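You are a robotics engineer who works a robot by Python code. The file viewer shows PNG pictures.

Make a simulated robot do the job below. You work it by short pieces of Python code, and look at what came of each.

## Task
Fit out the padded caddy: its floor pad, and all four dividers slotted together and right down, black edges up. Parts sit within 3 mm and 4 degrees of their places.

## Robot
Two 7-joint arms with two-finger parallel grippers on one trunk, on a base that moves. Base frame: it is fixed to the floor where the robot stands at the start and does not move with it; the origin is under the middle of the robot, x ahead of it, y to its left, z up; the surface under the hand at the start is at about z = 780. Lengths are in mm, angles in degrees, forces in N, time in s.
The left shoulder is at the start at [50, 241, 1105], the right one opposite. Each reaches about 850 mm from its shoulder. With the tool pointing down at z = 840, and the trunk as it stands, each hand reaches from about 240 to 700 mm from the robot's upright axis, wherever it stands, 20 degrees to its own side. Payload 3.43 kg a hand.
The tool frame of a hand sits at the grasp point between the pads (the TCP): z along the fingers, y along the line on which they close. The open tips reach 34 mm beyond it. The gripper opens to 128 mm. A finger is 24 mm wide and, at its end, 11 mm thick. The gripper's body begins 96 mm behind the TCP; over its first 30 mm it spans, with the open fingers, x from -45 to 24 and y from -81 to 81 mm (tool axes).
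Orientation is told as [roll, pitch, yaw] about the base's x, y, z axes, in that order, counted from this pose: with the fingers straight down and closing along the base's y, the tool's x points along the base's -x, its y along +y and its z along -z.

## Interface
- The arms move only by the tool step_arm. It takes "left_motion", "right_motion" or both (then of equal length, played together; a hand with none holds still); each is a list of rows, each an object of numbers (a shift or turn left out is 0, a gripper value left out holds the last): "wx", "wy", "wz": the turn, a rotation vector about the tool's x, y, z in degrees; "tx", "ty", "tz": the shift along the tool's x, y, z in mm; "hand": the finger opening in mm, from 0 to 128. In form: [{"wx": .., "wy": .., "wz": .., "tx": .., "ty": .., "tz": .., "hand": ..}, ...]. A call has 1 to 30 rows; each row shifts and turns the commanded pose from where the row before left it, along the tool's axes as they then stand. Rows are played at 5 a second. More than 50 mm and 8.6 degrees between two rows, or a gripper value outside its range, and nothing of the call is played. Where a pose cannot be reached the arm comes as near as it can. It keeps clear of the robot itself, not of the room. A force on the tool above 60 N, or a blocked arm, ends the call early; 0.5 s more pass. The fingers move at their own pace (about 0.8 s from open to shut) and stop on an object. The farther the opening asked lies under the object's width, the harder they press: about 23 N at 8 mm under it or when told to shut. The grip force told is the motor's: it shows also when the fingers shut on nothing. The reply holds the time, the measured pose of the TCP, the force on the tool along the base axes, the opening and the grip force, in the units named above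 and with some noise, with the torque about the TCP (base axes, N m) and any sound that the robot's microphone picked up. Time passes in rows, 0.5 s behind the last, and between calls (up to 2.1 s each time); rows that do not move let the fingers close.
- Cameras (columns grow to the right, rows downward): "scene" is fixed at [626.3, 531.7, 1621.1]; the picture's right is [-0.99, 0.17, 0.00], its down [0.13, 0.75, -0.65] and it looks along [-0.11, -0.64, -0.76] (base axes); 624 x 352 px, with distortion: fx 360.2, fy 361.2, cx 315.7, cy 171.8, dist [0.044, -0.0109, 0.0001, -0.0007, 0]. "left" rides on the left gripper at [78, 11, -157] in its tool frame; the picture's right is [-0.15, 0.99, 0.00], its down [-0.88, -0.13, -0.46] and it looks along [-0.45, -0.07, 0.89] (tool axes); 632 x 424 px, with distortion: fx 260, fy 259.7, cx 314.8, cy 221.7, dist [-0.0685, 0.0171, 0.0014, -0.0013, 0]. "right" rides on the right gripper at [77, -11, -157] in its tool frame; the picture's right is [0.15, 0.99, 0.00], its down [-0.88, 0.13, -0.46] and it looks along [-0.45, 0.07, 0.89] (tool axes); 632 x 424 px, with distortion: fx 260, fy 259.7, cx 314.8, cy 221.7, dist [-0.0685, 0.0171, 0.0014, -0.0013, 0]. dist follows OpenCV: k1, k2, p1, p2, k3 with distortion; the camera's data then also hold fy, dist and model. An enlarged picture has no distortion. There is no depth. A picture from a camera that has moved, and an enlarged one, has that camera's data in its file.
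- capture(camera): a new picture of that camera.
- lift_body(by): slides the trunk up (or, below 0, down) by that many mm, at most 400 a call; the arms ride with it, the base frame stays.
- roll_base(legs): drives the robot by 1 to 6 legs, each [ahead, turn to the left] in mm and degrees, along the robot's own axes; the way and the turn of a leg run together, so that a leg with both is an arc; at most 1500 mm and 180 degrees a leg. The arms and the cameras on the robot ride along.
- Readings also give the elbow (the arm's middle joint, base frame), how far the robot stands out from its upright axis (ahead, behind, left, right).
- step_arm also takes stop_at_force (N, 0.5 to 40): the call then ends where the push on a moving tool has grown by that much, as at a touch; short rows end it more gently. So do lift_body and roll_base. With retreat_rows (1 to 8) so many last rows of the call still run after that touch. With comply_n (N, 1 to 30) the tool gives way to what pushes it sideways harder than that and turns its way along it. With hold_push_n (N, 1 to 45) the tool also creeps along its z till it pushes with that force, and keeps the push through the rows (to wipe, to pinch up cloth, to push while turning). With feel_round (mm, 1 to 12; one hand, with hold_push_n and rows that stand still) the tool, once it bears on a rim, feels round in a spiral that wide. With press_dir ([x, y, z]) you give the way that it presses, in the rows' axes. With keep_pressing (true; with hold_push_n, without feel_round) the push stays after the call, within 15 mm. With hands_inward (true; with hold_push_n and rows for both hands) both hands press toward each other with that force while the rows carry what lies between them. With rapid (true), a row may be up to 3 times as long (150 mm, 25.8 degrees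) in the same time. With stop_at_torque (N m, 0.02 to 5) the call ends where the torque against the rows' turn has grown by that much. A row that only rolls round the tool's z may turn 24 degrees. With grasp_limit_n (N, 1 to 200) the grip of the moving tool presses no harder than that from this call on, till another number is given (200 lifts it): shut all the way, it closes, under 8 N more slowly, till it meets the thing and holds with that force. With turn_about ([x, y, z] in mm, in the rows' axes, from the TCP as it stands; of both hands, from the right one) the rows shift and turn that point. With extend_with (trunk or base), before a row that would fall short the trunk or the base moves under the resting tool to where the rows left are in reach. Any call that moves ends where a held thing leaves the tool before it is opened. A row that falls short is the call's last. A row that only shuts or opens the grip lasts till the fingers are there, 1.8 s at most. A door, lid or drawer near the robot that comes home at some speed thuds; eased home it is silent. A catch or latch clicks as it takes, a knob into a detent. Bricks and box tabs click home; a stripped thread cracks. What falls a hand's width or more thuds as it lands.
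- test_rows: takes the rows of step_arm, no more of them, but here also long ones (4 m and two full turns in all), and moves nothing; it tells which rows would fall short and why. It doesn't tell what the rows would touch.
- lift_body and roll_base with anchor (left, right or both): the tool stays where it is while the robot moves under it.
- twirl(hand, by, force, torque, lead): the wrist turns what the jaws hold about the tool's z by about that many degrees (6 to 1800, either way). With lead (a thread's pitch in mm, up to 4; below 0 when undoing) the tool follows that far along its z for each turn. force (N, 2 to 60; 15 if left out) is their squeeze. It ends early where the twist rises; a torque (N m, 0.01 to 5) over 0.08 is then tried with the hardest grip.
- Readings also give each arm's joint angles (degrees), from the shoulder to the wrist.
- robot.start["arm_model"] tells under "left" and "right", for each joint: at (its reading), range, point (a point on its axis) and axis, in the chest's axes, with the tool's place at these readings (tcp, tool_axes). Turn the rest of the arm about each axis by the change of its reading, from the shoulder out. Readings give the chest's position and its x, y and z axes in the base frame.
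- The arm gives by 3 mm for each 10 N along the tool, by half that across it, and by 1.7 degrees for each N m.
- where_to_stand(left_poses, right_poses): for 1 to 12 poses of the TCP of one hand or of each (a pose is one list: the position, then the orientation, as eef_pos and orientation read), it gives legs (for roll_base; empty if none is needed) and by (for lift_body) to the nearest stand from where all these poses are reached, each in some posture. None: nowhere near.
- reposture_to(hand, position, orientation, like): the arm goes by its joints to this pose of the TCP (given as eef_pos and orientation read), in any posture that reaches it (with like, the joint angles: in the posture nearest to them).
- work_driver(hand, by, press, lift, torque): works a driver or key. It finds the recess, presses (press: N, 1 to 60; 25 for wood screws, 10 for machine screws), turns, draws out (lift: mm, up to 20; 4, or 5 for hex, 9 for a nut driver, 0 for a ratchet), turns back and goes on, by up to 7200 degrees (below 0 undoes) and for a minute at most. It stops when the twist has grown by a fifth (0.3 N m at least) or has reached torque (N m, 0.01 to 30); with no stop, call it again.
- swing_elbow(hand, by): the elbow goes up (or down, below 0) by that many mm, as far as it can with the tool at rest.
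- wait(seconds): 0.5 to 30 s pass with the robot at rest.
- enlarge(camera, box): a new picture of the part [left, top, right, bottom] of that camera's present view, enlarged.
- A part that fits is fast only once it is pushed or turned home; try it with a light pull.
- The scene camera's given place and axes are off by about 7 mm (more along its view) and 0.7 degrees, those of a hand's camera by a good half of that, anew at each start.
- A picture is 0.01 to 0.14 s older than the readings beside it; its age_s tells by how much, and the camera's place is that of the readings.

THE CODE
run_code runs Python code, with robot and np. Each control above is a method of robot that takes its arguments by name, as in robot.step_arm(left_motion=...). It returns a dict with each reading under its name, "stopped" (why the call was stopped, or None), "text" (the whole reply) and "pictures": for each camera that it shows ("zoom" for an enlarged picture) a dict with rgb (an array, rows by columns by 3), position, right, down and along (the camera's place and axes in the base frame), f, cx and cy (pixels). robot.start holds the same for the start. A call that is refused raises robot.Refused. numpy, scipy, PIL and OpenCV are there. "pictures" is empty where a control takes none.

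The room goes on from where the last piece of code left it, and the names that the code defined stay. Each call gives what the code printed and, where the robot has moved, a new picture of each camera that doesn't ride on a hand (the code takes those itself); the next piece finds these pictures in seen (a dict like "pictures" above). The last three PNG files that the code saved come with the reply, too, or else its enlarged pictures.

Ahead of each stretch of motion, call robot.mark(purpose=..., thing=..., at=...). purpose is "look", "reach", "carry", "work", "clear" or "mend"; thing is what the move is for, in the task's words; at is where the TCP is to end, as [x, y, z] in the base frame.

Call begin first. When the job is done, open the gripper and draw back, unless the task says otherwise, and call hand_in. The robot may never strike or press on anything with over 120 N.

Request:
begin()

```text
The code runs in /workdir/runs/start0.
clock: 0.0
left_eef_pos: [348.0, 132.5, 1194.9]
left_orientation: [0.0, 0.0, 0.0]
left_contact_force: [-1.0, -0.2, -0.1]
left_moment: [-0.01, 0.01, 0.03]
left_width: 128.1
left_grip_force: 0.1
left_joint angles: [131.9, 30.6, -82.2, 91.2, 130.2, -115.2, 72.6]
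left_elbow: [254.5, 383.6, 1291.5]
right_eef_pos: [334.8, -163.6, 1219.6]
right_orientation: [0.0, -0.1, -0.1]
right_contact_force: [0.1, -0.1, 0.1]
right_moment: [0.0, -0.01, -0.03]
right_width: 127.9
right_grip_force: 0.1
right_joint angles: [142.0, 34.6, -91.4, 90.4, -43.9, 115.2, -113.8]
right_elbow: [216.3, -403.2, 1314.9]
trunk travel left (down, up): [-276.0, 125.0]
robot x, y, heading: [2.7, -0.6, 0.1]
stands out: [393.0, 280.0, 446.0, 463.0]
chest position: [0.1, -0.4, 1105.2]
chest axes: [[1.0, 0.0, 0.0], [0.0, 1.0, 0.0], [0.0, 0.0, 1.0]]
at 0 s; pictures: scene
```

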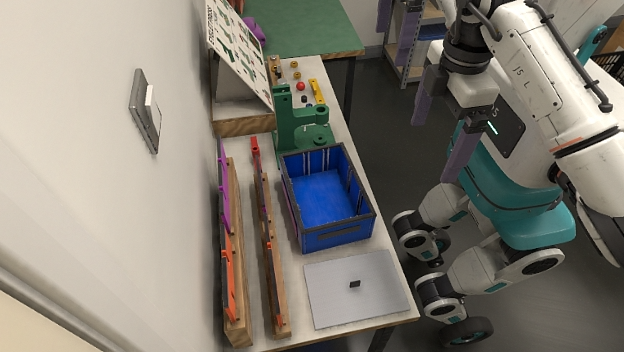

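```python
from PIL import Image
import json
print(robot.start.keys())
print(robot.start['text'] if 'text' in robot.start else '')
print(robot.start['arm_model'])
def save(p,name,scale=1):
    im=Image.fromarray(np.asarray(p['rgb']).astype(np.uint8))
    if scale!=1: im=im.resize((int(im.width*scale),int(im.height*scale)),Image.LANCZOS)
    im.save(name)
z=robot.enlarge(camera='scene',box=[200,120,440,352])
print(z['text'])
save(z['pictures']['zoom'],'z0.png')
l0=robot.capture(camera='left'); r0=robot.capture(camera='right')
save(l0['pictures']['left'],'l0.png',2); save(r0['pictures']['right'],'r0.png',2)
print({k:v for k,v in l0['pictures']['left'].items() if k!='rgb'})
print({k:v for k,v in z['pictures']['zoom'].items() if k!='rgb'}, z['pictures']['zoom']['rgb'].shape)
```

```text
dict_keys(['stopped', 'text', 'clock', 'left_eef_pos', 'left_orientation', 'left_contact_force', 'left_moment', 'left_width', 'left_grip_force', 'left_joint angles', 'left_elbow', 'right_eef_pos', 'right_orientation', 'right_contact_force', 'right_moment', 'right_width', 'right_grip_force', 'right_joint angles', 'right_elbow', 'trunk travel left (down, up)', 'robot x, y, heading', 'stands out', 'chest position', 'chest axes', 'pictures', 'arm_model'])
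clock: 0.0
left_eef_pos: [348.0, 132.5, 1194.9]
left_orientation: [0.0, 0.0, 0.0]
left_contact_force: [-1.0, -0.2, -0.1]
left_moment: [-0.01, 0.01, 0.03]
left_width: 128.1
left_grip_force: 0.1
left_joint angles: [131.9, 30.6, -82.2, 91.2, 130.2, -115.2, 72.6]
left_elbow: [254.5, 383.6, 1291.5]
right_eef_pos: [334.8, -163.6, 1219.6]
right_orientation: [0.0, -0.1, -0.1]
right_contact_force: [0.1, -0.1, 0.1]
right_moment: [0.0, -0.01, -0.03]
right_width: 127.9
right_grip_force: 0.1
right_joint angles: [142.0, 34.6, -91.4, 90.4, -43.9, 115.2, -113.8]
right_elbow: [216.3, -403.2, 1314.9]
trunk travel left (down, up): [-276.0, 125.0]
robot x, y, heading: [2.7, -0.6, 0.1]
stands out: [393.0, 280.0, 446.0, 463.0]
chest position: [0.1, -0.4, 1105.2]
chest axes: [[1.0, 0.0, 0.0], [0.0, 1.0, 0.0], [0.0, 0.0, 1.0]]
{'left': {'at': [131.87, 30.56, -82.16, 91.24, 130.19, -115.17, 72.64], 'range': [[-66.0, 170.0], [-23.0, 147.0], [-147.0, 147.0], [2.0, 144.0], [-164.0, 164.0], [-115.0, 115.0], [-172.0, 172.0]], 'point': [[50.0, 176.8, 0.0], [50.0, 241.2, 0.0], [109.6, 288.4, 53.5], [254.4, 381.7, 186.9], [293.3, 308.6, 239.4], [348.4, 132.4, 326.2], [348.4, 132.4, 271.2]], 'axis': [[0.0, -1.0, 0.0], [-0.6675, 0.0, 0.7446], [-0.6412, -0.5085, -0.5748], [0.7129, -0.1175, -0.6913], [-0.2701, 0.8638, -0.4253], [-0.9544, -0.2984, 0.0], [0.0, 0.0, 1.0]], 'slides': [False, False, False, False, False, False, False], 'tcp': [348.4, 132.4, 90.2], 'tool_axes': [[-1.0, -0.0001, 0.0], [-0.0001, 1.0, 0.0], [0.0, 0.0, -1.0]]}, 'right': {'at': [141.96, 34.57, -91.4, 90.41, -43.91, 115.16, -113.78], 'range': [[-66.0, 170.0], [-23.0, 147.0], [-147.0, 147.0], [2.0, 144.0], [-164.0, 164.0], [-115.0, 115.0], [-172.0, 172.0]], 'point': [[50.0, -176.7, 0.0], [50.0, -241.1, 0.0], [97.2, -293.9, 60.3], [214.7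, -400.6, 209.7], [260.0, -332.4, 263.7], [334.5, -163.6, 350.8], [334.5, -163.5, 295.8]], 'axis': [[0.0, -1.0, 0.0], [0.7875, 0.0, -0.6163], [0.5075, -0.5674, 0.6485], [-0.7787, 0.0202, 0.627], [0.3652, 0.8273, 0.4269], [-0.9148, 0.4039, -0.0002], [0.0009, 0.0017, -1.0]], 'slides': [False, False, False, False, False, False, False], 'tcp': [334.7, -163.2, 114.8], 'tool_axes': [[-1.0, 0.0008, -0.0009], [0.0008, 1.0, 0.0017], [0.0009, 0.0017, -1.0]]}}
1.53 times; it has an f, cx and cy of its own
{'position': array([ 270.1,  142.7, 1351.7]), 'right': array([1.457e-01, 9.893e-01, 6.000e-04]), 'down': array([ 0.881 , -0.13  ,  0.4548]), 'along': array([ 0.45  , -0.0658, -0.8906]), 'f': 260.0, 'cx': 314.8, 'cy': 221.7, 'fy': 259.7, 'dist': array([-0.0685,  0.0171,  0.0014, -0.0013,  0.    ]), 'model': 'radial', 'age_s': 0.044}
{'position': array([ 626.3,  531.7, 1621.1]), 'right': array([-0.9859,  0.1673,  0.    ]), 'down': array([ 0.1278,  0.7527, -0.6458]), 'along': array([-0.1081, -0.6367, -0.7635]), 'f': 549.6, 'cx': 305.3, 'cy': 78.7, 'age_s': 0.081} (350, 624, 3)
at 0 s; pictures: z0.png, l0.png, r0.png
```

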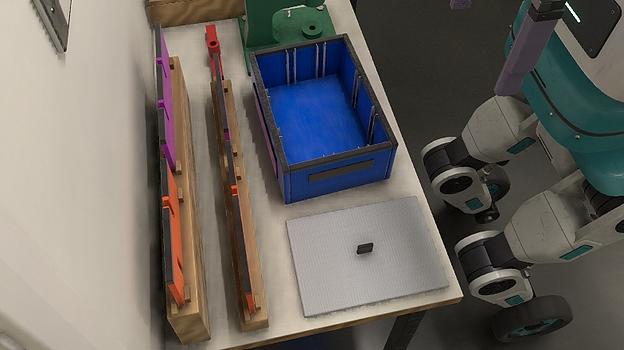

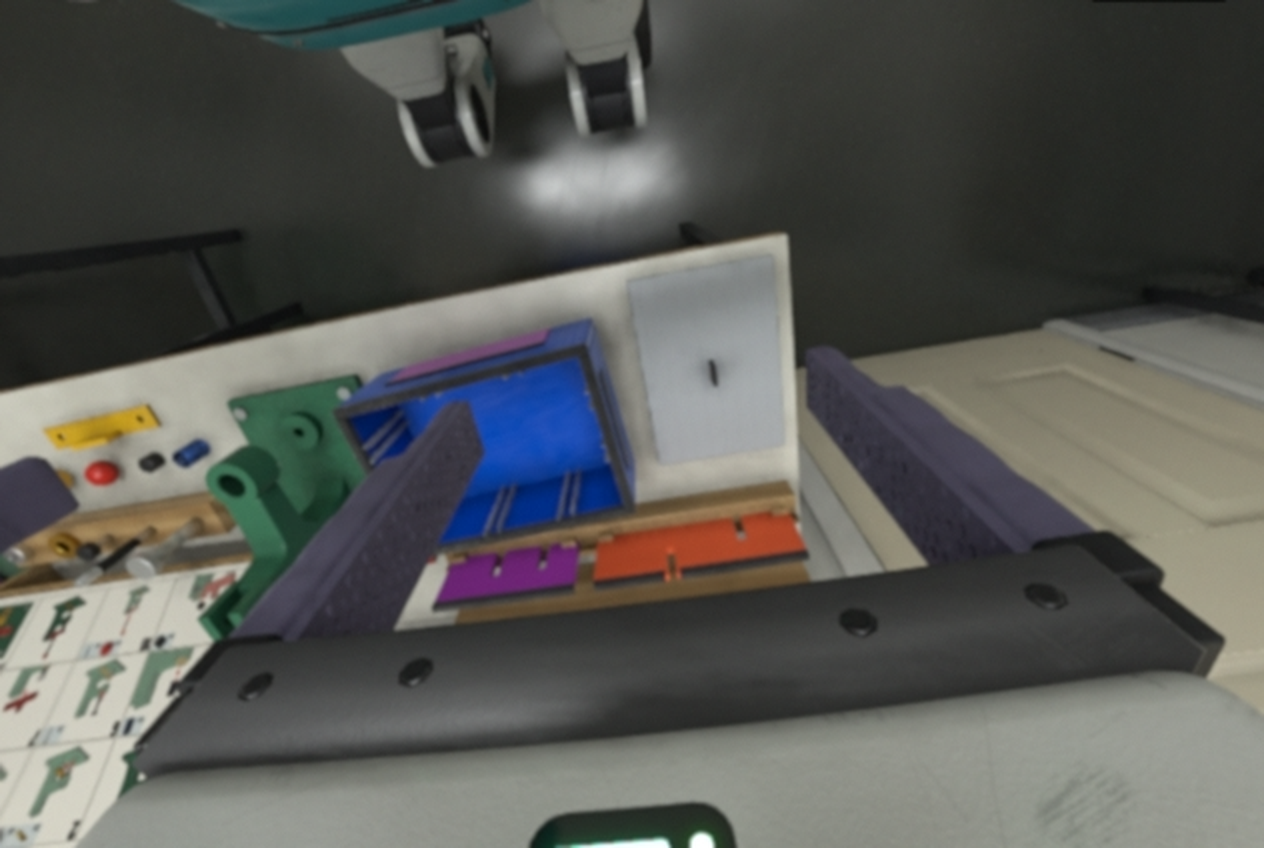

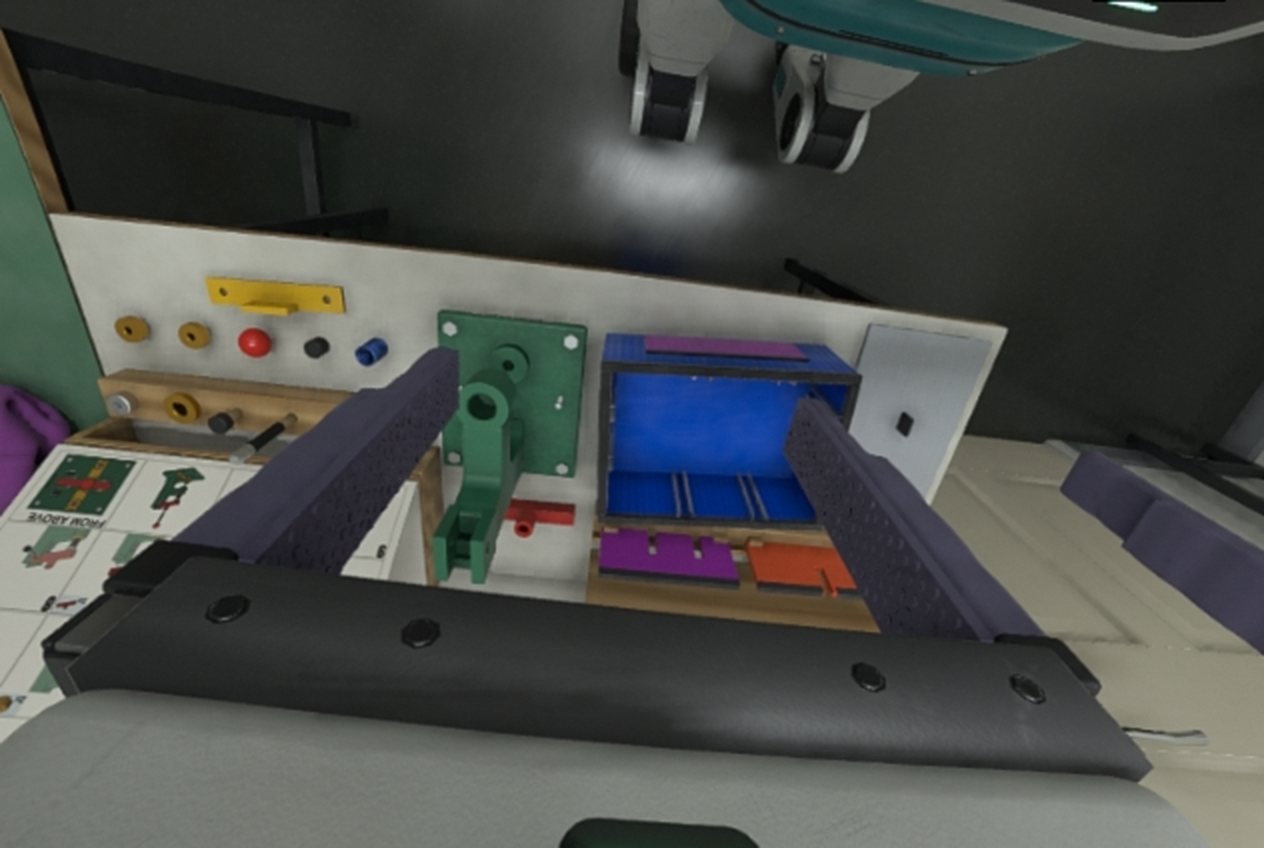

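```python
import cv2
P={}
def zoom(cam,box,name,scale=2):
    z=robot.enlarge(camera=cam,box=list(box))
    p=z['pictures']['zoom']; P[name]=p
    save(p,name+'.png',scale); print(name,z['text'],p['rgb'].shape,p['f'],p['cx'],p['cy'])
    return p
def ray(p,u,v):
    if p.get('dist') is not None and np.any(p['dist']):
        K=np.array([[p['f'],0,p['cx']],[0,p.get('fy',p['f']),p['cy']],[0,0,1.]])
        x,y=cv2.undistortPoints(np.array([[[u,v]]],float),K,np.array(p['dist'],float))[0,0]
    else:
        x=(u-p['cx'])/p['f']; y=(v-p['cy'])/p.get('fy',p['f'])
    d=np.array(p['along'])+x*np.array(p['right'])+y*np.array(p['down'])
    return np.array(p['position'],float), d/np.linalg.norm(d)
def onz(p,u,v,z):
    o,d=ray(p,u,v); return o+d*(z-o[2])/d[2]
def onx(p,u,v,x):
    o,d=ray(p,u,v); return o+d*(x-o[0])/d[0]
def tri(*obs):
    A=np.zeros((3,3));b=np.zeros(3);R=[]
    for p,u,v in obs:
        o,d=ray(p,u,v);M=np.eye(3)-np.outer(d,d);A+=M;b+=M@o;R.append((o,M))
    X=np.linalg.solve(A,b)
    return X.round(1),[round(float(np.linalg.norm(M@(X-o))),1) for o,M in R]
def proj(p,X):
    X=np.atleast_2d(np.array(X,float))-np.array(p['position'])
    x=X@np.array(p['right']);y=X@np.array(p['down']);w=X@np.array(p['along'])
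    x=x/w;y=y/w
    if p.get('dist') is not None:
        k1,k2,p1,p2,k3=p['dist'];r2=x*x+y*y;s=1+k1*r2+k2*r2**2+k3*r2**3
        x,y=x*s+2*p1*x*y+p2*(r2+2*x*x), y*s+p1*(r2+2*y*y)+2*p2*x*y
    return np.stack([p['cx']+p['f']*x,p['cy']+p.get('fy',p['f'])*y],1)
zoom('left',[200,220,420,330],'lz1')
zoom('right',[280,150,460,310],'rz1')
zoom('scene',[205,125,305,255],'sz1')
```

```text
lz1 2.81 times; it has an f, cx and cy of its own (421, 632, 3) 730.6 329.3 57.5
rz1 2.56 times; it has an f, cx and cy of its own (421, 632, 3) 665.1 169.5 189.0
sz1 2.71 times; it has an f, cx and cy of its own (350, 624, 3) 974.5 475.4 126.1
at 0 s; pictures: lz1.png, rz1.png, sz1.png
```

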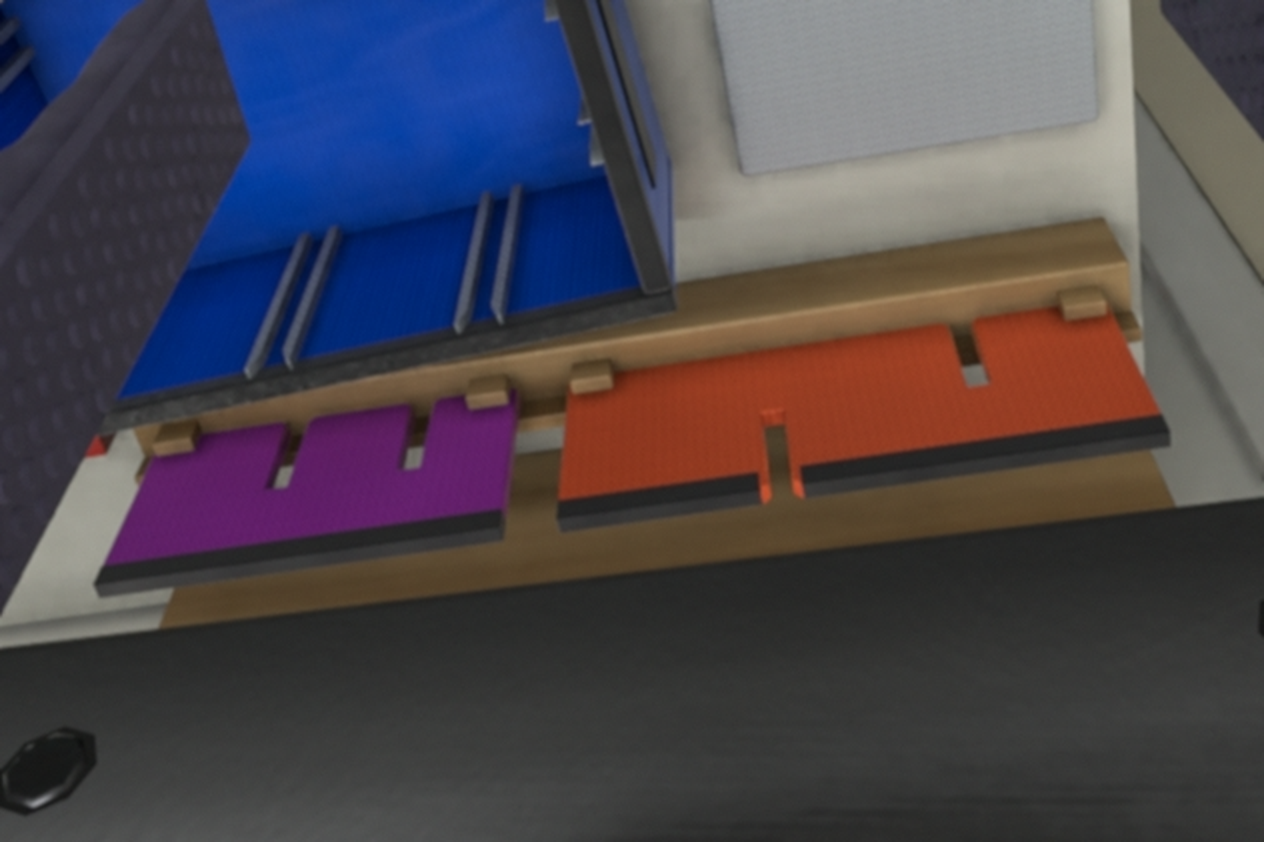

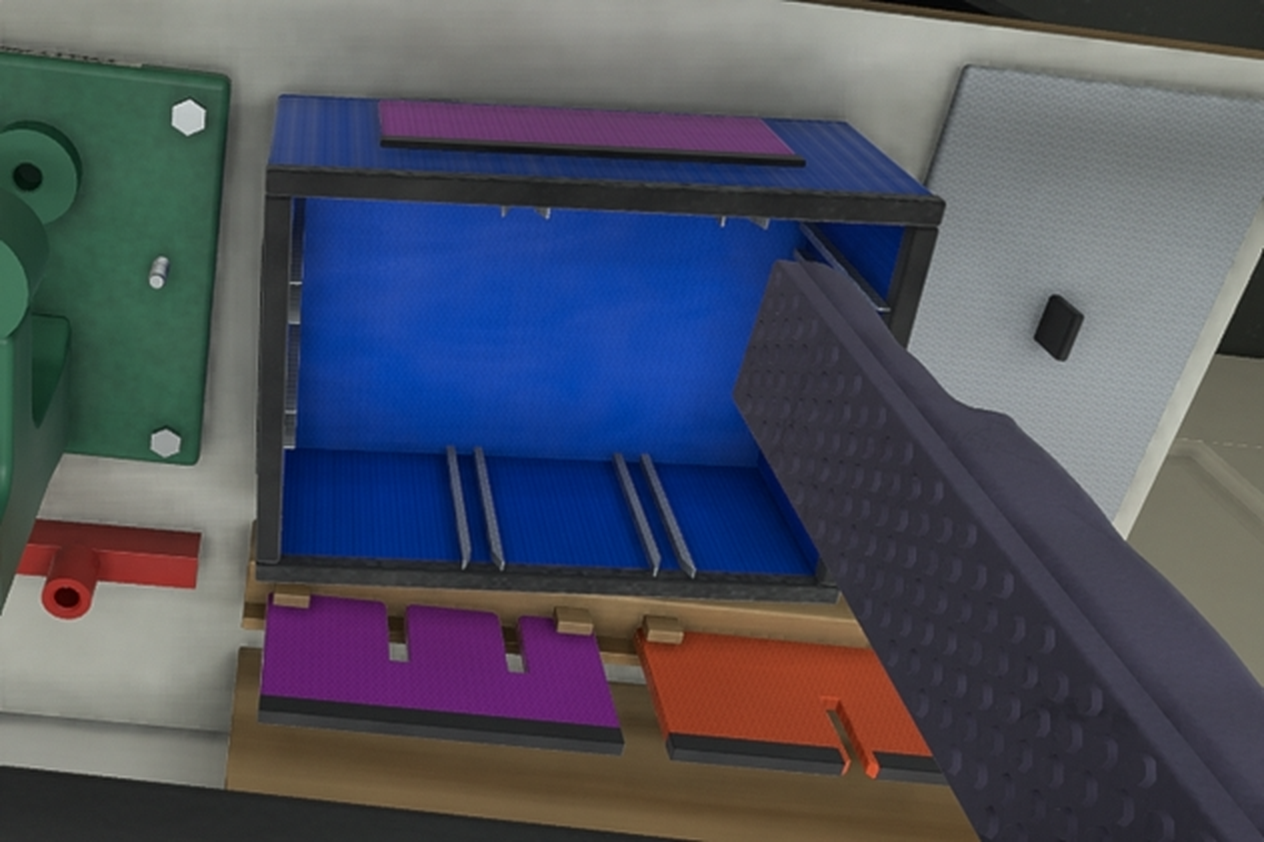

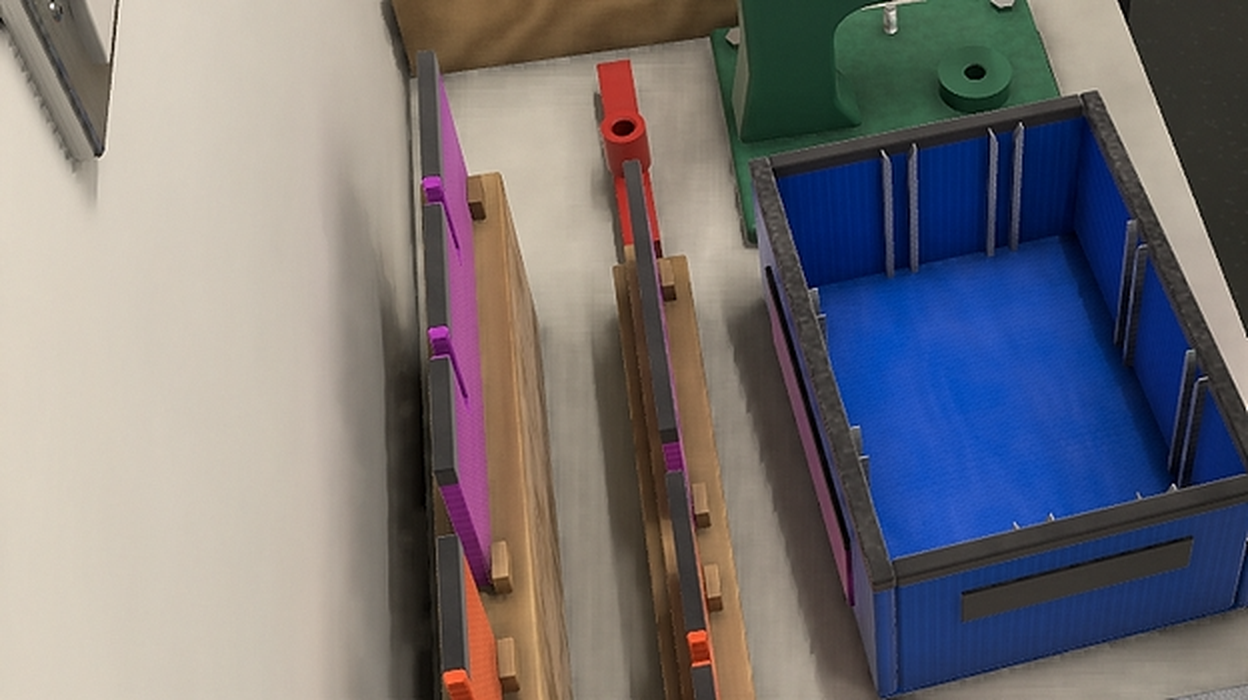

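```python
zoom('scene',[200,220,300,340],'sz2')
zoom('scene',[270,135,390,260],'sz3')
zoom('scene',[295,240,425,340],'sz4')
```

```text
sz2 2.96 times; it has an f, cx and cy of its own (350, 624, 3) 1065.6 505.1 -141.5
sz3 2.82 times; it has an f, cx and cy of its own (350, 624, 3) 1014.0 271.7 103.1
sz4 3.55 times; it has an f, cx and cy of its own (350, 624, 3) 1280.1 155.3 -240.5
at 0 s; pictures: sz2.png, sz3.png, sz4.png
```

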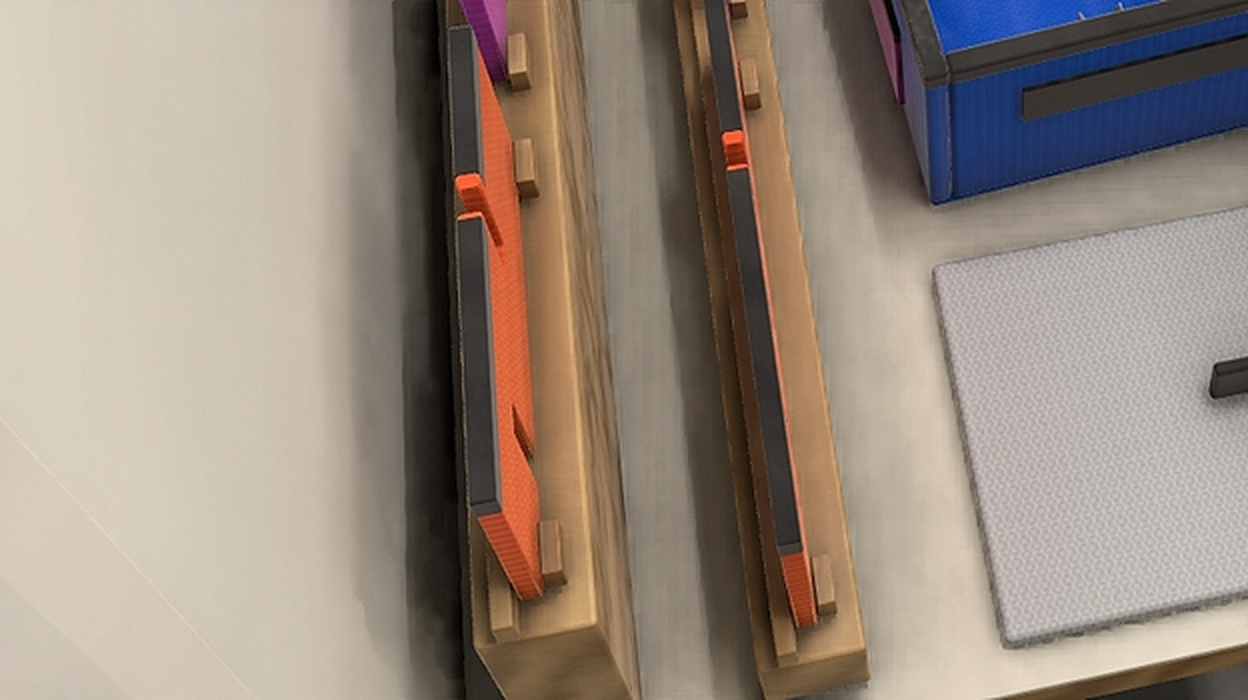

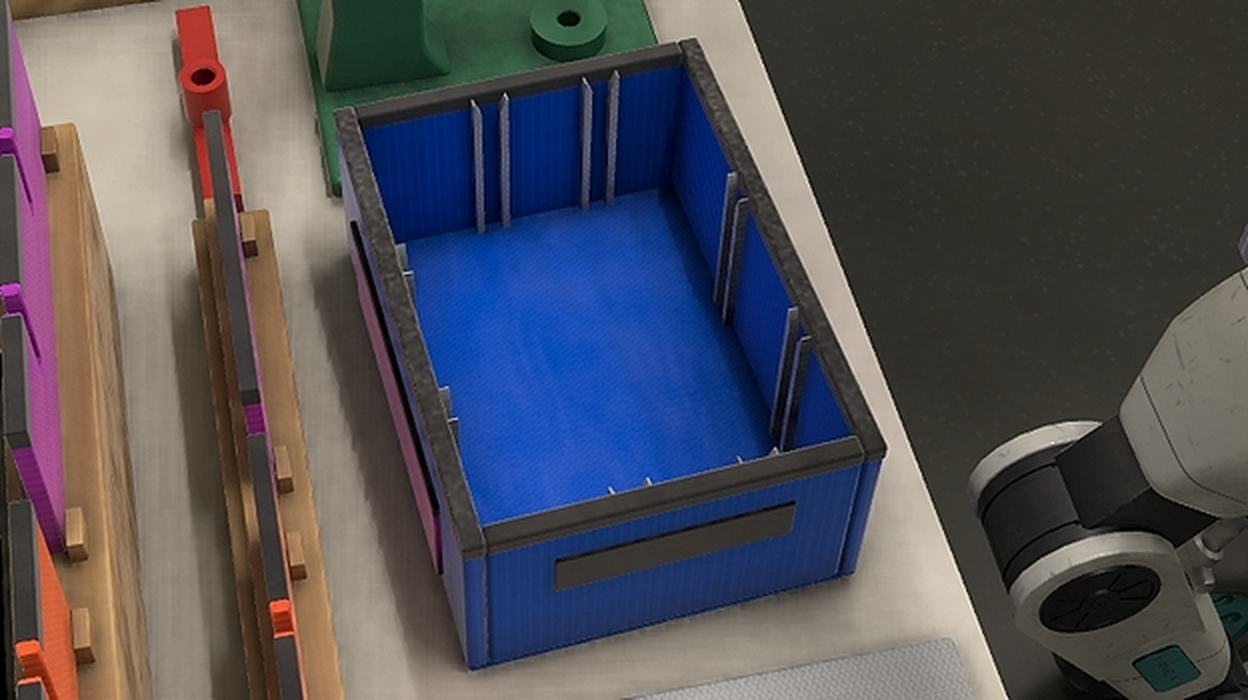

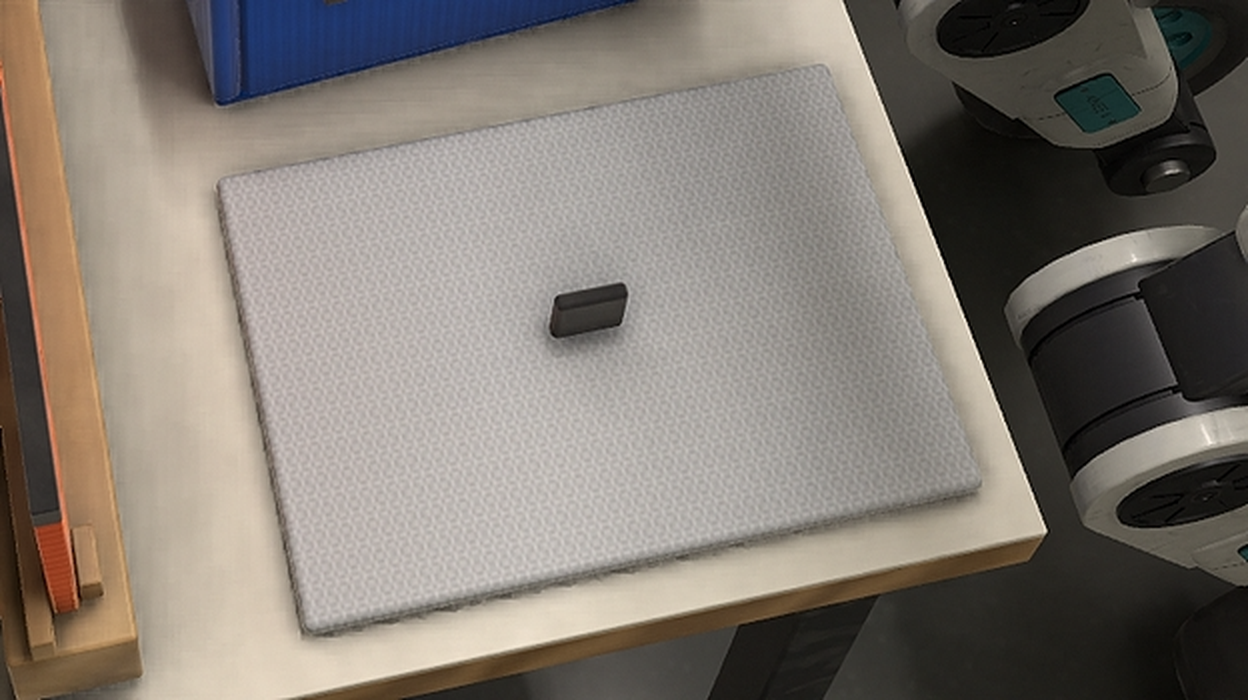

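```python
P['l0']=l0['pictures']['left'];P['r0']=r0['pictures']['right']
def O(n,U,V,s=2): return (P[n],(U+.5)/s-.5,(V+.5)/s-.5)
print('rim NR',tri(O('rz1',267,168),O('sz3',696,39)))
print('rim NL',tri(O('rz1',944,200),O('sz3',886,447)))
print('rim FR',tri(O('rz1',256,582),O('sz3',333,110),O('lz1',101,435)))
print('rim FL',tri(O('rz1',838,603),O('sz3',463,550),O('lz1',675,310)))
print('pad NR',tri(O('rz1',965,65),O('sz4',827,63),O('l0',628,281)))
print('pad FR',tri(O('lz1',743,175),O('sz4',217,179)))
print('pad FL',tri(O('lz1',1097,120),O('sz4',305,630)))
print('pad NL',tri(O('l0',774,255),O('sz4',983,480)))
print('tab top',tri(O('rz1',1073,338),O('sz4',591,293),O('l0',714,376)))
print('pB top R',tri(O('rz1',259,718),O('sz1',632,161),O('lz1',97,590)))
print('pB top L',tri(O('rz1',623,748),O('sz1',669,430),O('lz1',502,535)))
print('o1 top R',tri(O('rz1',672,756),O('sz1',676,472),O('lz1',558,524)))
print('o1 top L',tri(O('sz2',789,544),O('lz1',1169,438)))
print('table corner',tri(O('r0',1007,326),O('sz4',1047,531),O('l0',787,234)))
```

```text
rim NR (array([ 423.8, -179.7,  882.7]), [3.0, 3.0])
rim NL (array([397.2,  80.5, 888.7]), [3.4, 3.4])
rim FR (array([ 617.5, -152.8,  882.3]), [7.0, 8.7, 14.1])
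rim FL (array([585.9, 101.3, 890.2]), [1.7, 1.8, 1.2])
pad NR (array([364. , 123.9, 785.4]), [2.8, 4.4, 3.2])
pad FR (array([590.3, 132. , 789.4]), [2.0, 2.0])
pad FL (array([584.8, 286.4, 791.1]), [2.2, 2.2])
pad NL (array([360.4, 278.1, 791.6]), [3.8, 3.8])
tab top (array([474. , 204.7, 813.5]), [2.2, 3.8, 1.6])
pB top R (array([ 673.4, -149.2,  908. ]), [1.6, 1.0, 2.2])
pB top L (array([667. ,  19.5, 909.4]), [2.3, 0.8, 2.8])
o1 top R (array([665.9,  42.6, 910. ]), [1.4, 0.9, 1.8])
o1 top L (array([656.1, 280.5, 914.5]), [1.4, 1.4])
table corner (array([340.4, 294.5, 780.4]), [3.7, 5.5, 3.1])
at 0 s; pictures: none, as the robot has not moved
```

```python
def mosaic(cam,box,name,S=6):
    W,H,f,cx,cy=(624,352,360.2,315.7,171.8) if cam=='scene' else (632,424,260.,314.8,221.7)
    w,h=W/S,H/S
    l,t,r,b=box
    nx=max(1,int(np.ceil((r-l-w)/(w*0.85)))+1); ny=max(1,int(np.ceil((b-t-h)/(h*0.85)))+1)
    tiles=[]
    for y in (np.linspace(t,b-h,ny) if ny>1 else [(t+b-h)/2]):
        for x in (np.linspace(l,r-w,nx) if nx>1 else [(l+r-w)/2]):
            x0=int(round(min(max(x,0),W-w)));y0=int(round(min(max(y,0),H-h)))
            tiles.append(robot.enlarge(camera=cam,box=[x0,y0,min(W,x0+int(round(w))),min(H,y0+int(round(h)))])['pictures']['zoom'])
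    F=f*S
    xs=[];ys=[]
    for p in tiles:
        hh,ww=p['rgb'].shape[:2]
        xs+=[(0-p['cx'])/p['f'],(ww-1-p['cx'])/p['f']];ys+=[(0-p['cy'])/p['f'],(hh-1-p['cy'])/p['f']]
    CX=-min(xs)*F;CY=-min(ys)*F;MW=int((max(xs)-min(xs))*F)+1;MH=int((max(ys)-min(ys))*F)+1
    acc=np.zeros((MH,MW,3),np.float32);wt=np.zeros((MH,MW),np.float32)
    for p in tiles:
        s=F/p['f'];M=np.array([[s,0,CX-s*p['cx']],[0,s,CY-s*p['cy']]])
        hh,ww=p['rgb'].shape[:2]
        m=np.minimum.outer(np.minimum(np.arange(hh),np.arange(hh)[::-1]),np.minimum(np.arange(ww),np.arange(ww)[::-1])).clip(0,30).astype(np.float32)+0.01
        acc+=cv2.warpAffine(p['rgb'].astype(np.float32)*m[...,None],M,(MW,MH),flags=cv2.INTER_LINEAR)
        wt+=cv2.warpAffine(m,M,(MW,MH),flags=cv2.INTER_LINEAR)
    q={k:np.mean([p[k] for p in tiles],0) for k in ['position','right','down','along']}
    q.update(f=F,cx=CX,cy=CY,rgb=(acc/np.maximum(wt,1e-4)[...,None]).clip(0,255).astype(np.uint8),cam=cam)
    P[name]=q
    print(name,len(tiles),q['rgb'].shape,'pos sd',np.std([p['position'] for p in tiles],0).round(2))
    return q
from PIL import ImageDraw
def crop(name,box=None,s=1,out=None,pts=None,lines=None,grid=100):
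    p=P[name]; H,W=p['rgb'].shape[:2]
    if box is None: box=(0,0,W,H)
    l,t,r,b=[int(v) for v in box]
    im=Image.fromarray(p['rgb']).crop((l,t,r,b)).resize((int((r-l)*s),int((b-t)*s)),Image.BICUBIC)
    d=ImageDraw.Draw(im)
    T=lambda u,v:((u-l+.5)*s-.5,(v-t+.5)*s-.5)
    if grid:
        for x in range((l//grid+1)*grid,r,grid):
            X,_=T(x,t); d.line([X,0,X,8],fill='yellow'); d.text((X+2,8),str(x),fill='yellow')
        for y in range((t//grid+1)*grid,b,grid):
            _,Y=T(l,y); d.line([0,Y,8,Y],fill='yellow'); d.text((10,Y-5),str(y),fill='yellow')
    if pts is not None:
        for u,v in pts:
            X,Y=T(u,v); d.line([X-4,Y,X+4,Y],fill='lime'); d.line([X,Y-4,X,Y+4],fill='lime')
    if lines is not None:
        for a,b_ in lines: d.line([*T(*a),*T(*b_)],fill='lime')
    if out!=False: im.save((out or name)+'.png')
    return im
mosaic('scene',[205,125,425,350],'S0'); mosaic('left',[160,110,415,310],'L0'); mosaic('right',[285,150,510,305],'R0')
crop('S0');crop('L0');crop('R0')
```

```text
S0 15 (1336, 1322, 3) pos sd [0. 0. 0.]
L0 12 (1239, 1594, 3) pos sd [0. 0. 0.]
R0 9 (976, 1410, 3) pos sd [0. 0. 0.]
at 0 s; pictures: S0.png, L0.png, R0.png
```

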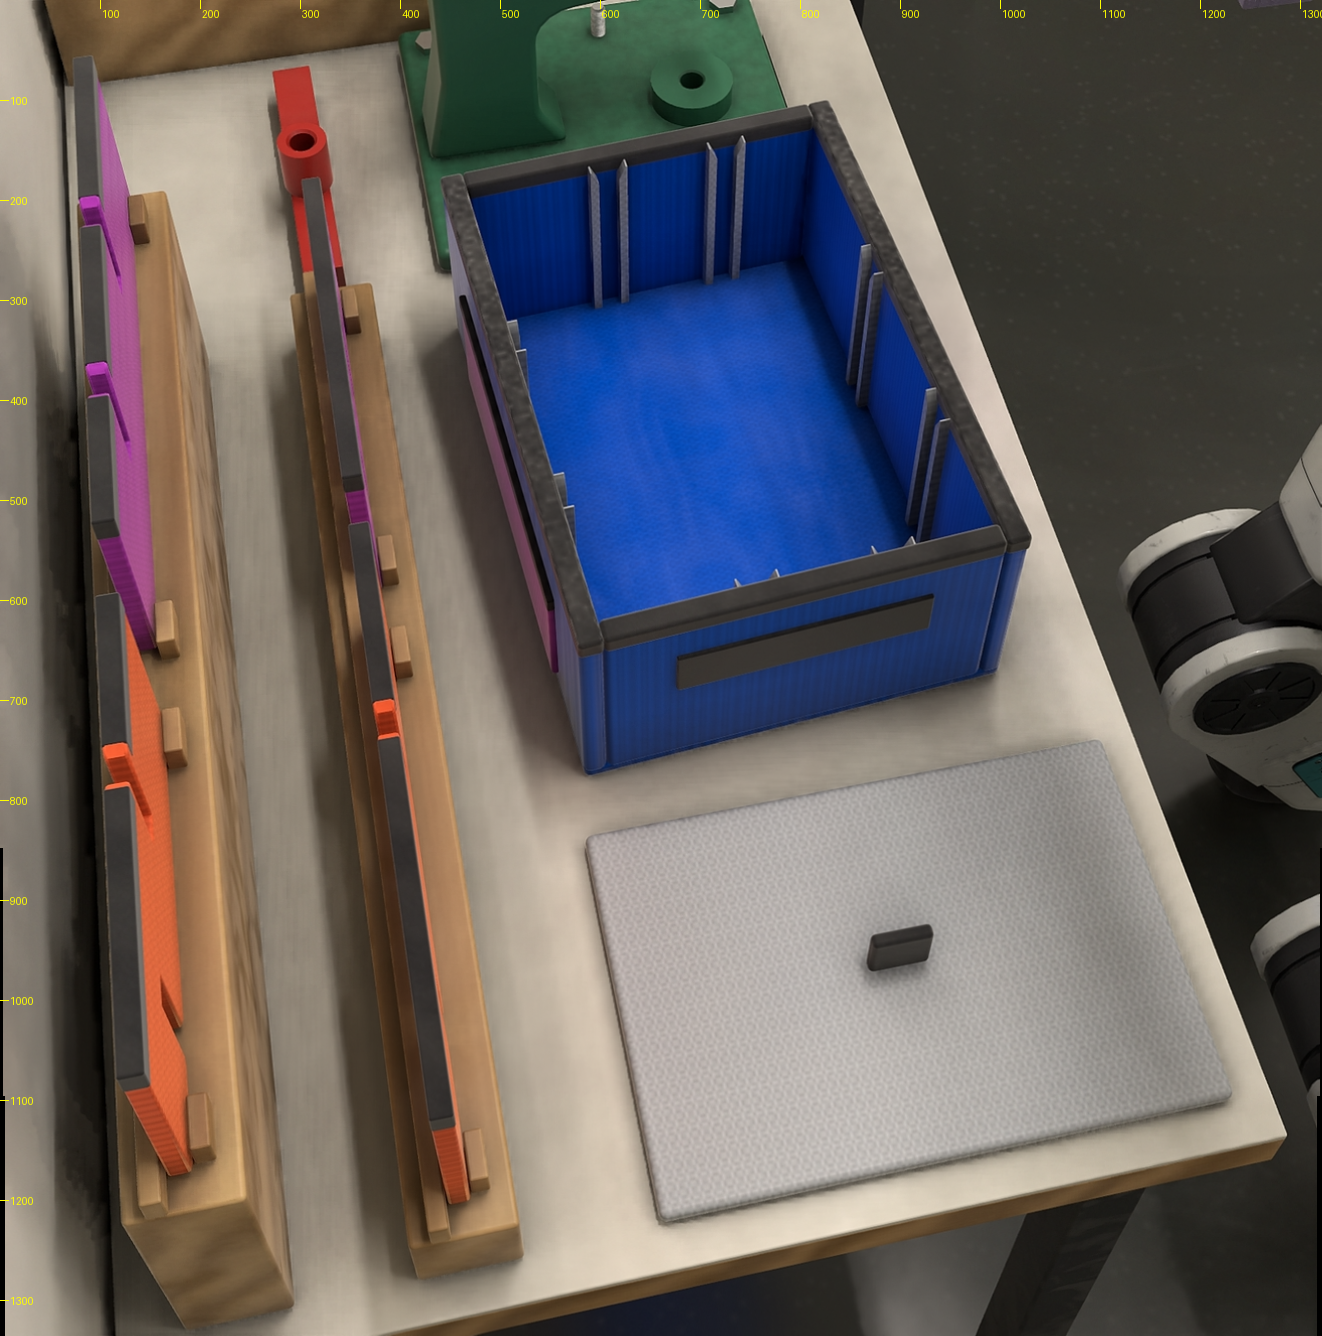

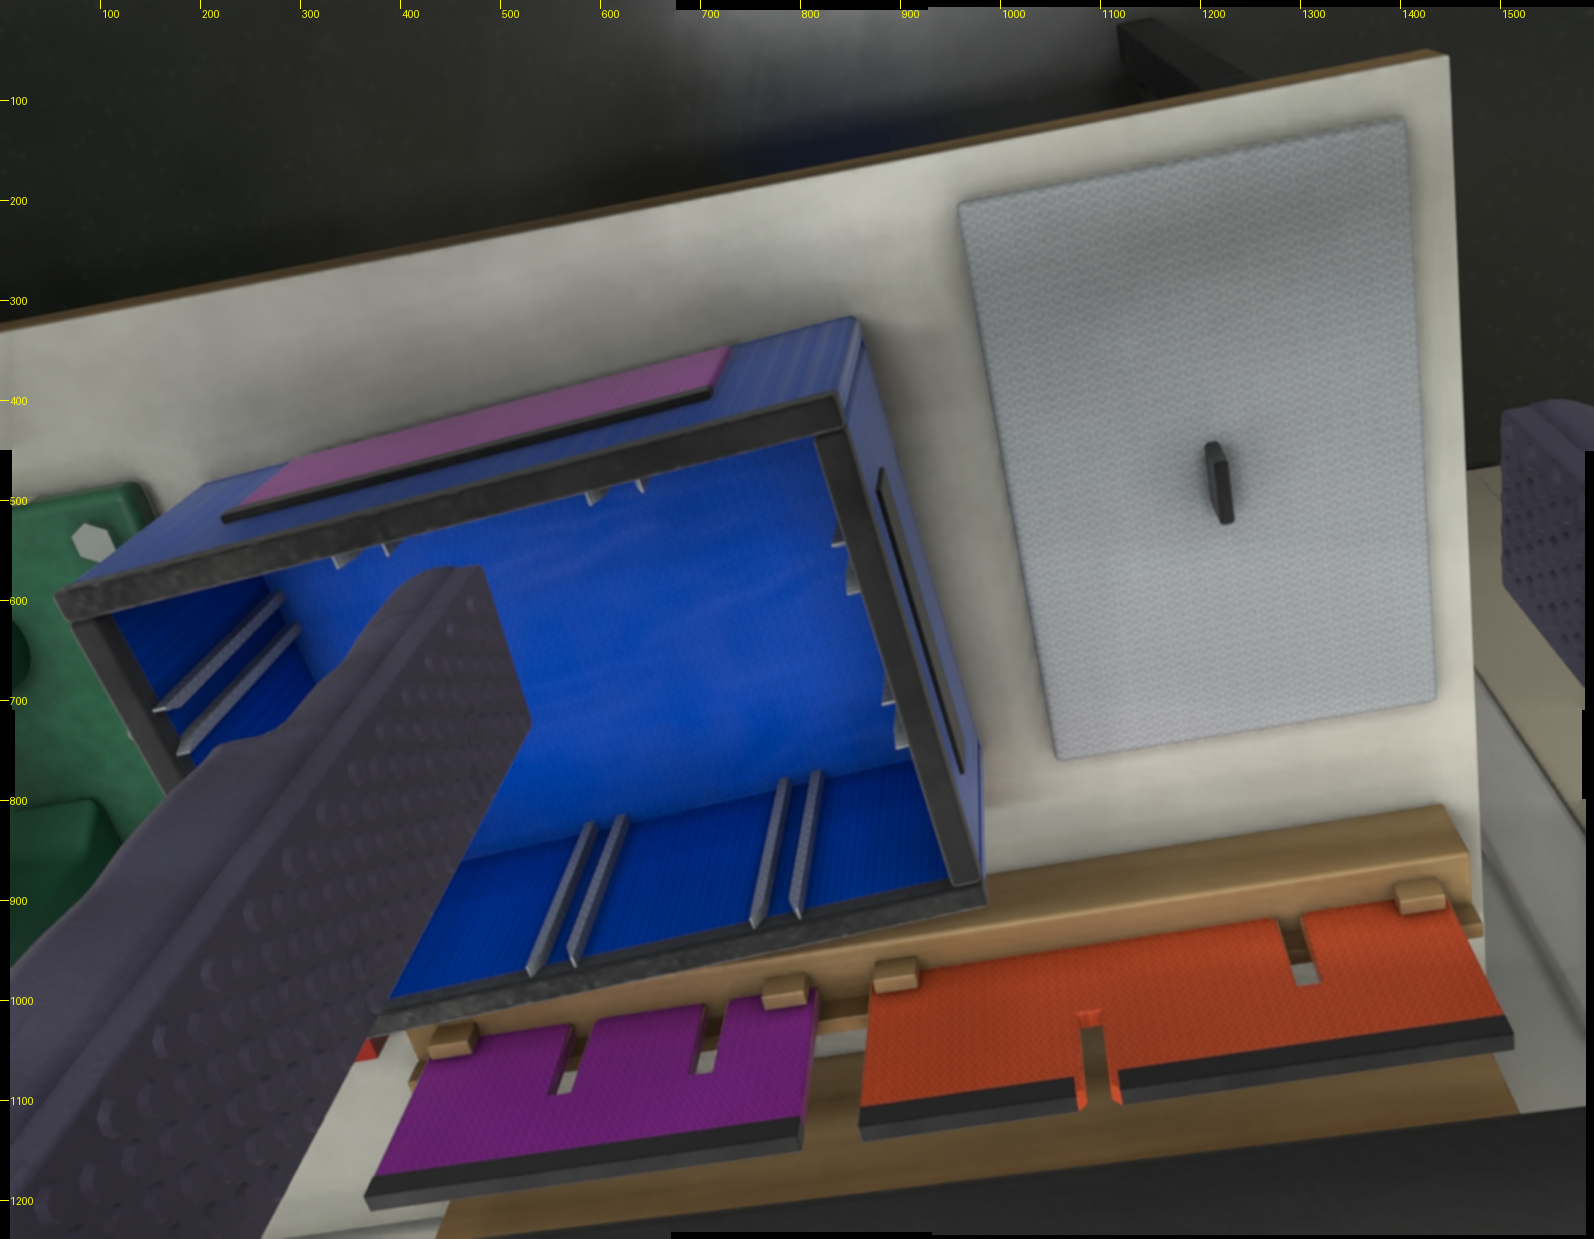

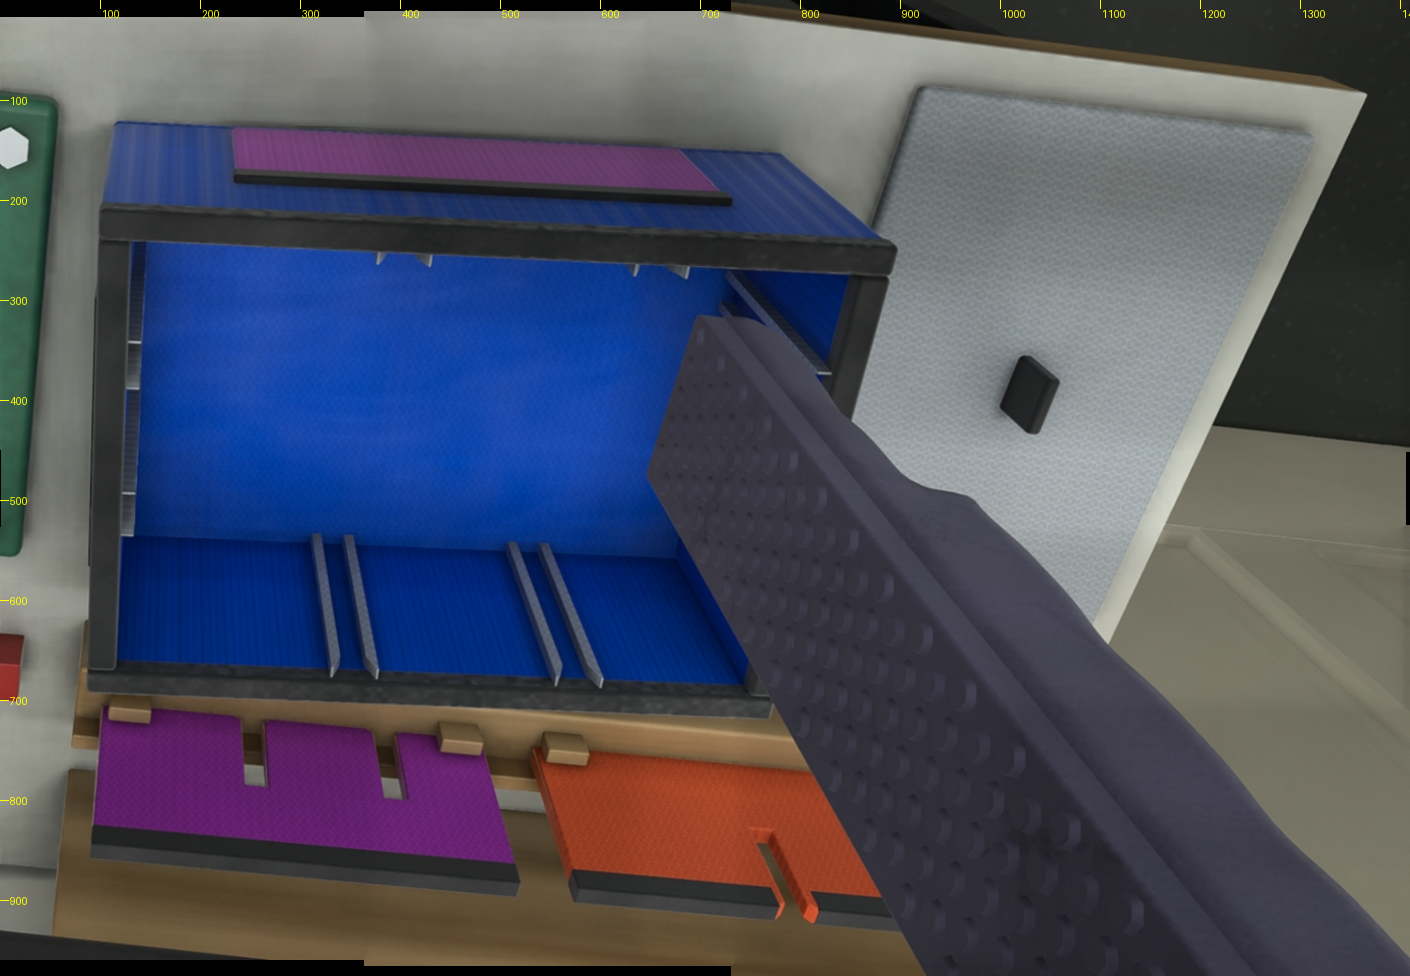

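```python
from scipy.optimize import least_squares
from scipy.spatial.transform import Rotation as Rot
print('wall/floor',onz(*O('l0',860,357),0),onz(*O('l0',1040,328),0),onz(P['R0'],1220,426,0),onz(P['R0'],1405,446,0),onz(*O('sz2',465,690),0))
obs={
'tc':{'S0':(1286,1135),'L0':(1449,55),'R0':(1367,94)},
'n1':{'S0':(861,245),'L0':(338,569),'R0':(378,264)},
'n2':{'S0':(872,273),'L0':(388,556),'R0':(431,266)},
'n3':{'S0':(926,389),'L0':(591,505),'R0':(635,276)},
'n4':{'S0':(940,420),'L0':(643,492),'R0':(687,278)},
'l1':{'S0':(911,537),'L0':(832,545),'R0':(817,373)},
'l2':{'S0':(873,546),'L0':(847,594)},
'l3':{'S0':(776,569),'L0':(882,704)},
'l4':{'S0':(736,579),'L0':(895,748)},
'r1w':{'S0':(742,135),'L0':(153,712),'R0':(128,342)},
'r2w':{'S0':(708,142),'L0':(177,754),'R0':(126,388)},
'r3w':{'S0':(624,158),'R0':(122,493)},
'r4w':{'S0':(590,166),'R0':(121,535)},
'f1w':{'S0':(508,322),'L0':(531,976),'R0':(332,677)},
'f2w':{'S0':(516,352),'L0':(573,966),'R0':(377,679)},
'f3w':{'S0':(554,475),'L0':(754,928),'R0':(557,685)},
'f4w':{'S0':(564,508),'L0':(800,918),'R0':(601,687)},
'pB_RF':{'S0':(302,179),'L0':(370,1211),'R0':(91,857)},
'pB_LF':{'S0':(342,477),'L0':(802,1150),'R0':(517,896)},
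'o1_RF':{'S0':(349,524),'L0':(862,1141),'R0':(574,902)},
'o1_LF':{'S0':(428,1120),'L0':(1514,1049)},
'rk_NLb':{'S0':(522,1257),'L0':(1443,804)},
'rk_NLt':{'S0':(519,1224),'L0':(1469,853)},
'cb_NL':{'S0':(997,671),'L0':(857,316),'R0':(782,153)},
}
for k,o in obs.items(): print(k,tri(*[(P[n],*uv) for n,uv in o.items()]))
crop('S0',(430,90,1050,680),2,'a',grid=50)
crop('S0',(40,40,440,700),2,'b',grid=50)
crop('S0',(60,560,560,1336),1.7,'c',grid=50)
```

```text
wall/floor [780.37654411 703.3254759    0.        ] [ 763.31495637 1202.33780759    0.        ] [7.79377934e+02 9.34842965e+02 2.27373675e-13] [ 773.88361276 1126.64518626    0.        ] [936.7660744   16.85685206   0.        ]
tc (array([342. , 295.1, 783.1]), [4.8, 2.7, 2.4])
n1 (array([429.6, -85.4, 885.8]), [2.4, 1.0, 3.3])
n2 (array([427.9, -68.1, 885.8]), [3.0, 0.7, 3.7])
n3 (array([4.206e+02, 3.000e-01, 8.869e+02]), [2.9, 0.7, 3.0])
n4 (array([418.8,  17.5, 887.2]), [3.1, 0.7, 3.0])
l1 (array([445.3,  72.4, 887. ]), [2.7, 1.1, 2.2])
l2 (array([463. ,  74.3, 888.6]), [1.4, 1.4])
l3 (array([503.7,  78.8, 889.1]), [1.3, 1.3])
l4 (array([520.5,  80.6, 889.4]), [1.0, 1.0])
r1w (array([ 470. , -163.9,  884.8]), [1.4, 1.9, 3.2])
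r2w (array([ 486.9, -162.2,  884.7]), [1.2, 1.7, 2.8])
r3w (array([ 527.2, -158.5,  884. ]), [1.7, 1.7])
r4w (array([ 544.1, -156.4,  884.1]), [1.2, 1.2])
f1w (array([594.2, -67.9, 886.6]), [0.4, 1.8, 1.9])
f2w (array([592.6, -51.1, 886.5]), [0.3, 1.4, 1.7])
f3w (array([585. ,  17.6, 887.7]), [1.0, 1.6, 2.0])
f4w (array([583.3,  34.6, 887.7]), [1.1, 1.6, 1.8])
pB_RF (array([ 677.1, -149.1,  908. ]), [0.6, 2.7, 2.2])
pB_LF (array([670.7,  19.8, 909.8]), [0.9, 2.3, 1.9])
o1_RF (array([669.8,  42.7, 910.1]), [0.8, 2.1, 1.6])
o1_LF (array([659.9, 280.9, 915.2]), [1.7, 1.7])
rk_NLb (array([636.8, 290.4, 787.2]), [2.0, 2.0])
rk_NLt (array([636.1, 290.4, 825.9]), [1.8, 1.8])
cb_NL (array([398.1,  81.5, 781.3]), [3.8, 1.8, 3.4])
at 0 s; pictures: a.png, b.png, c.png
```

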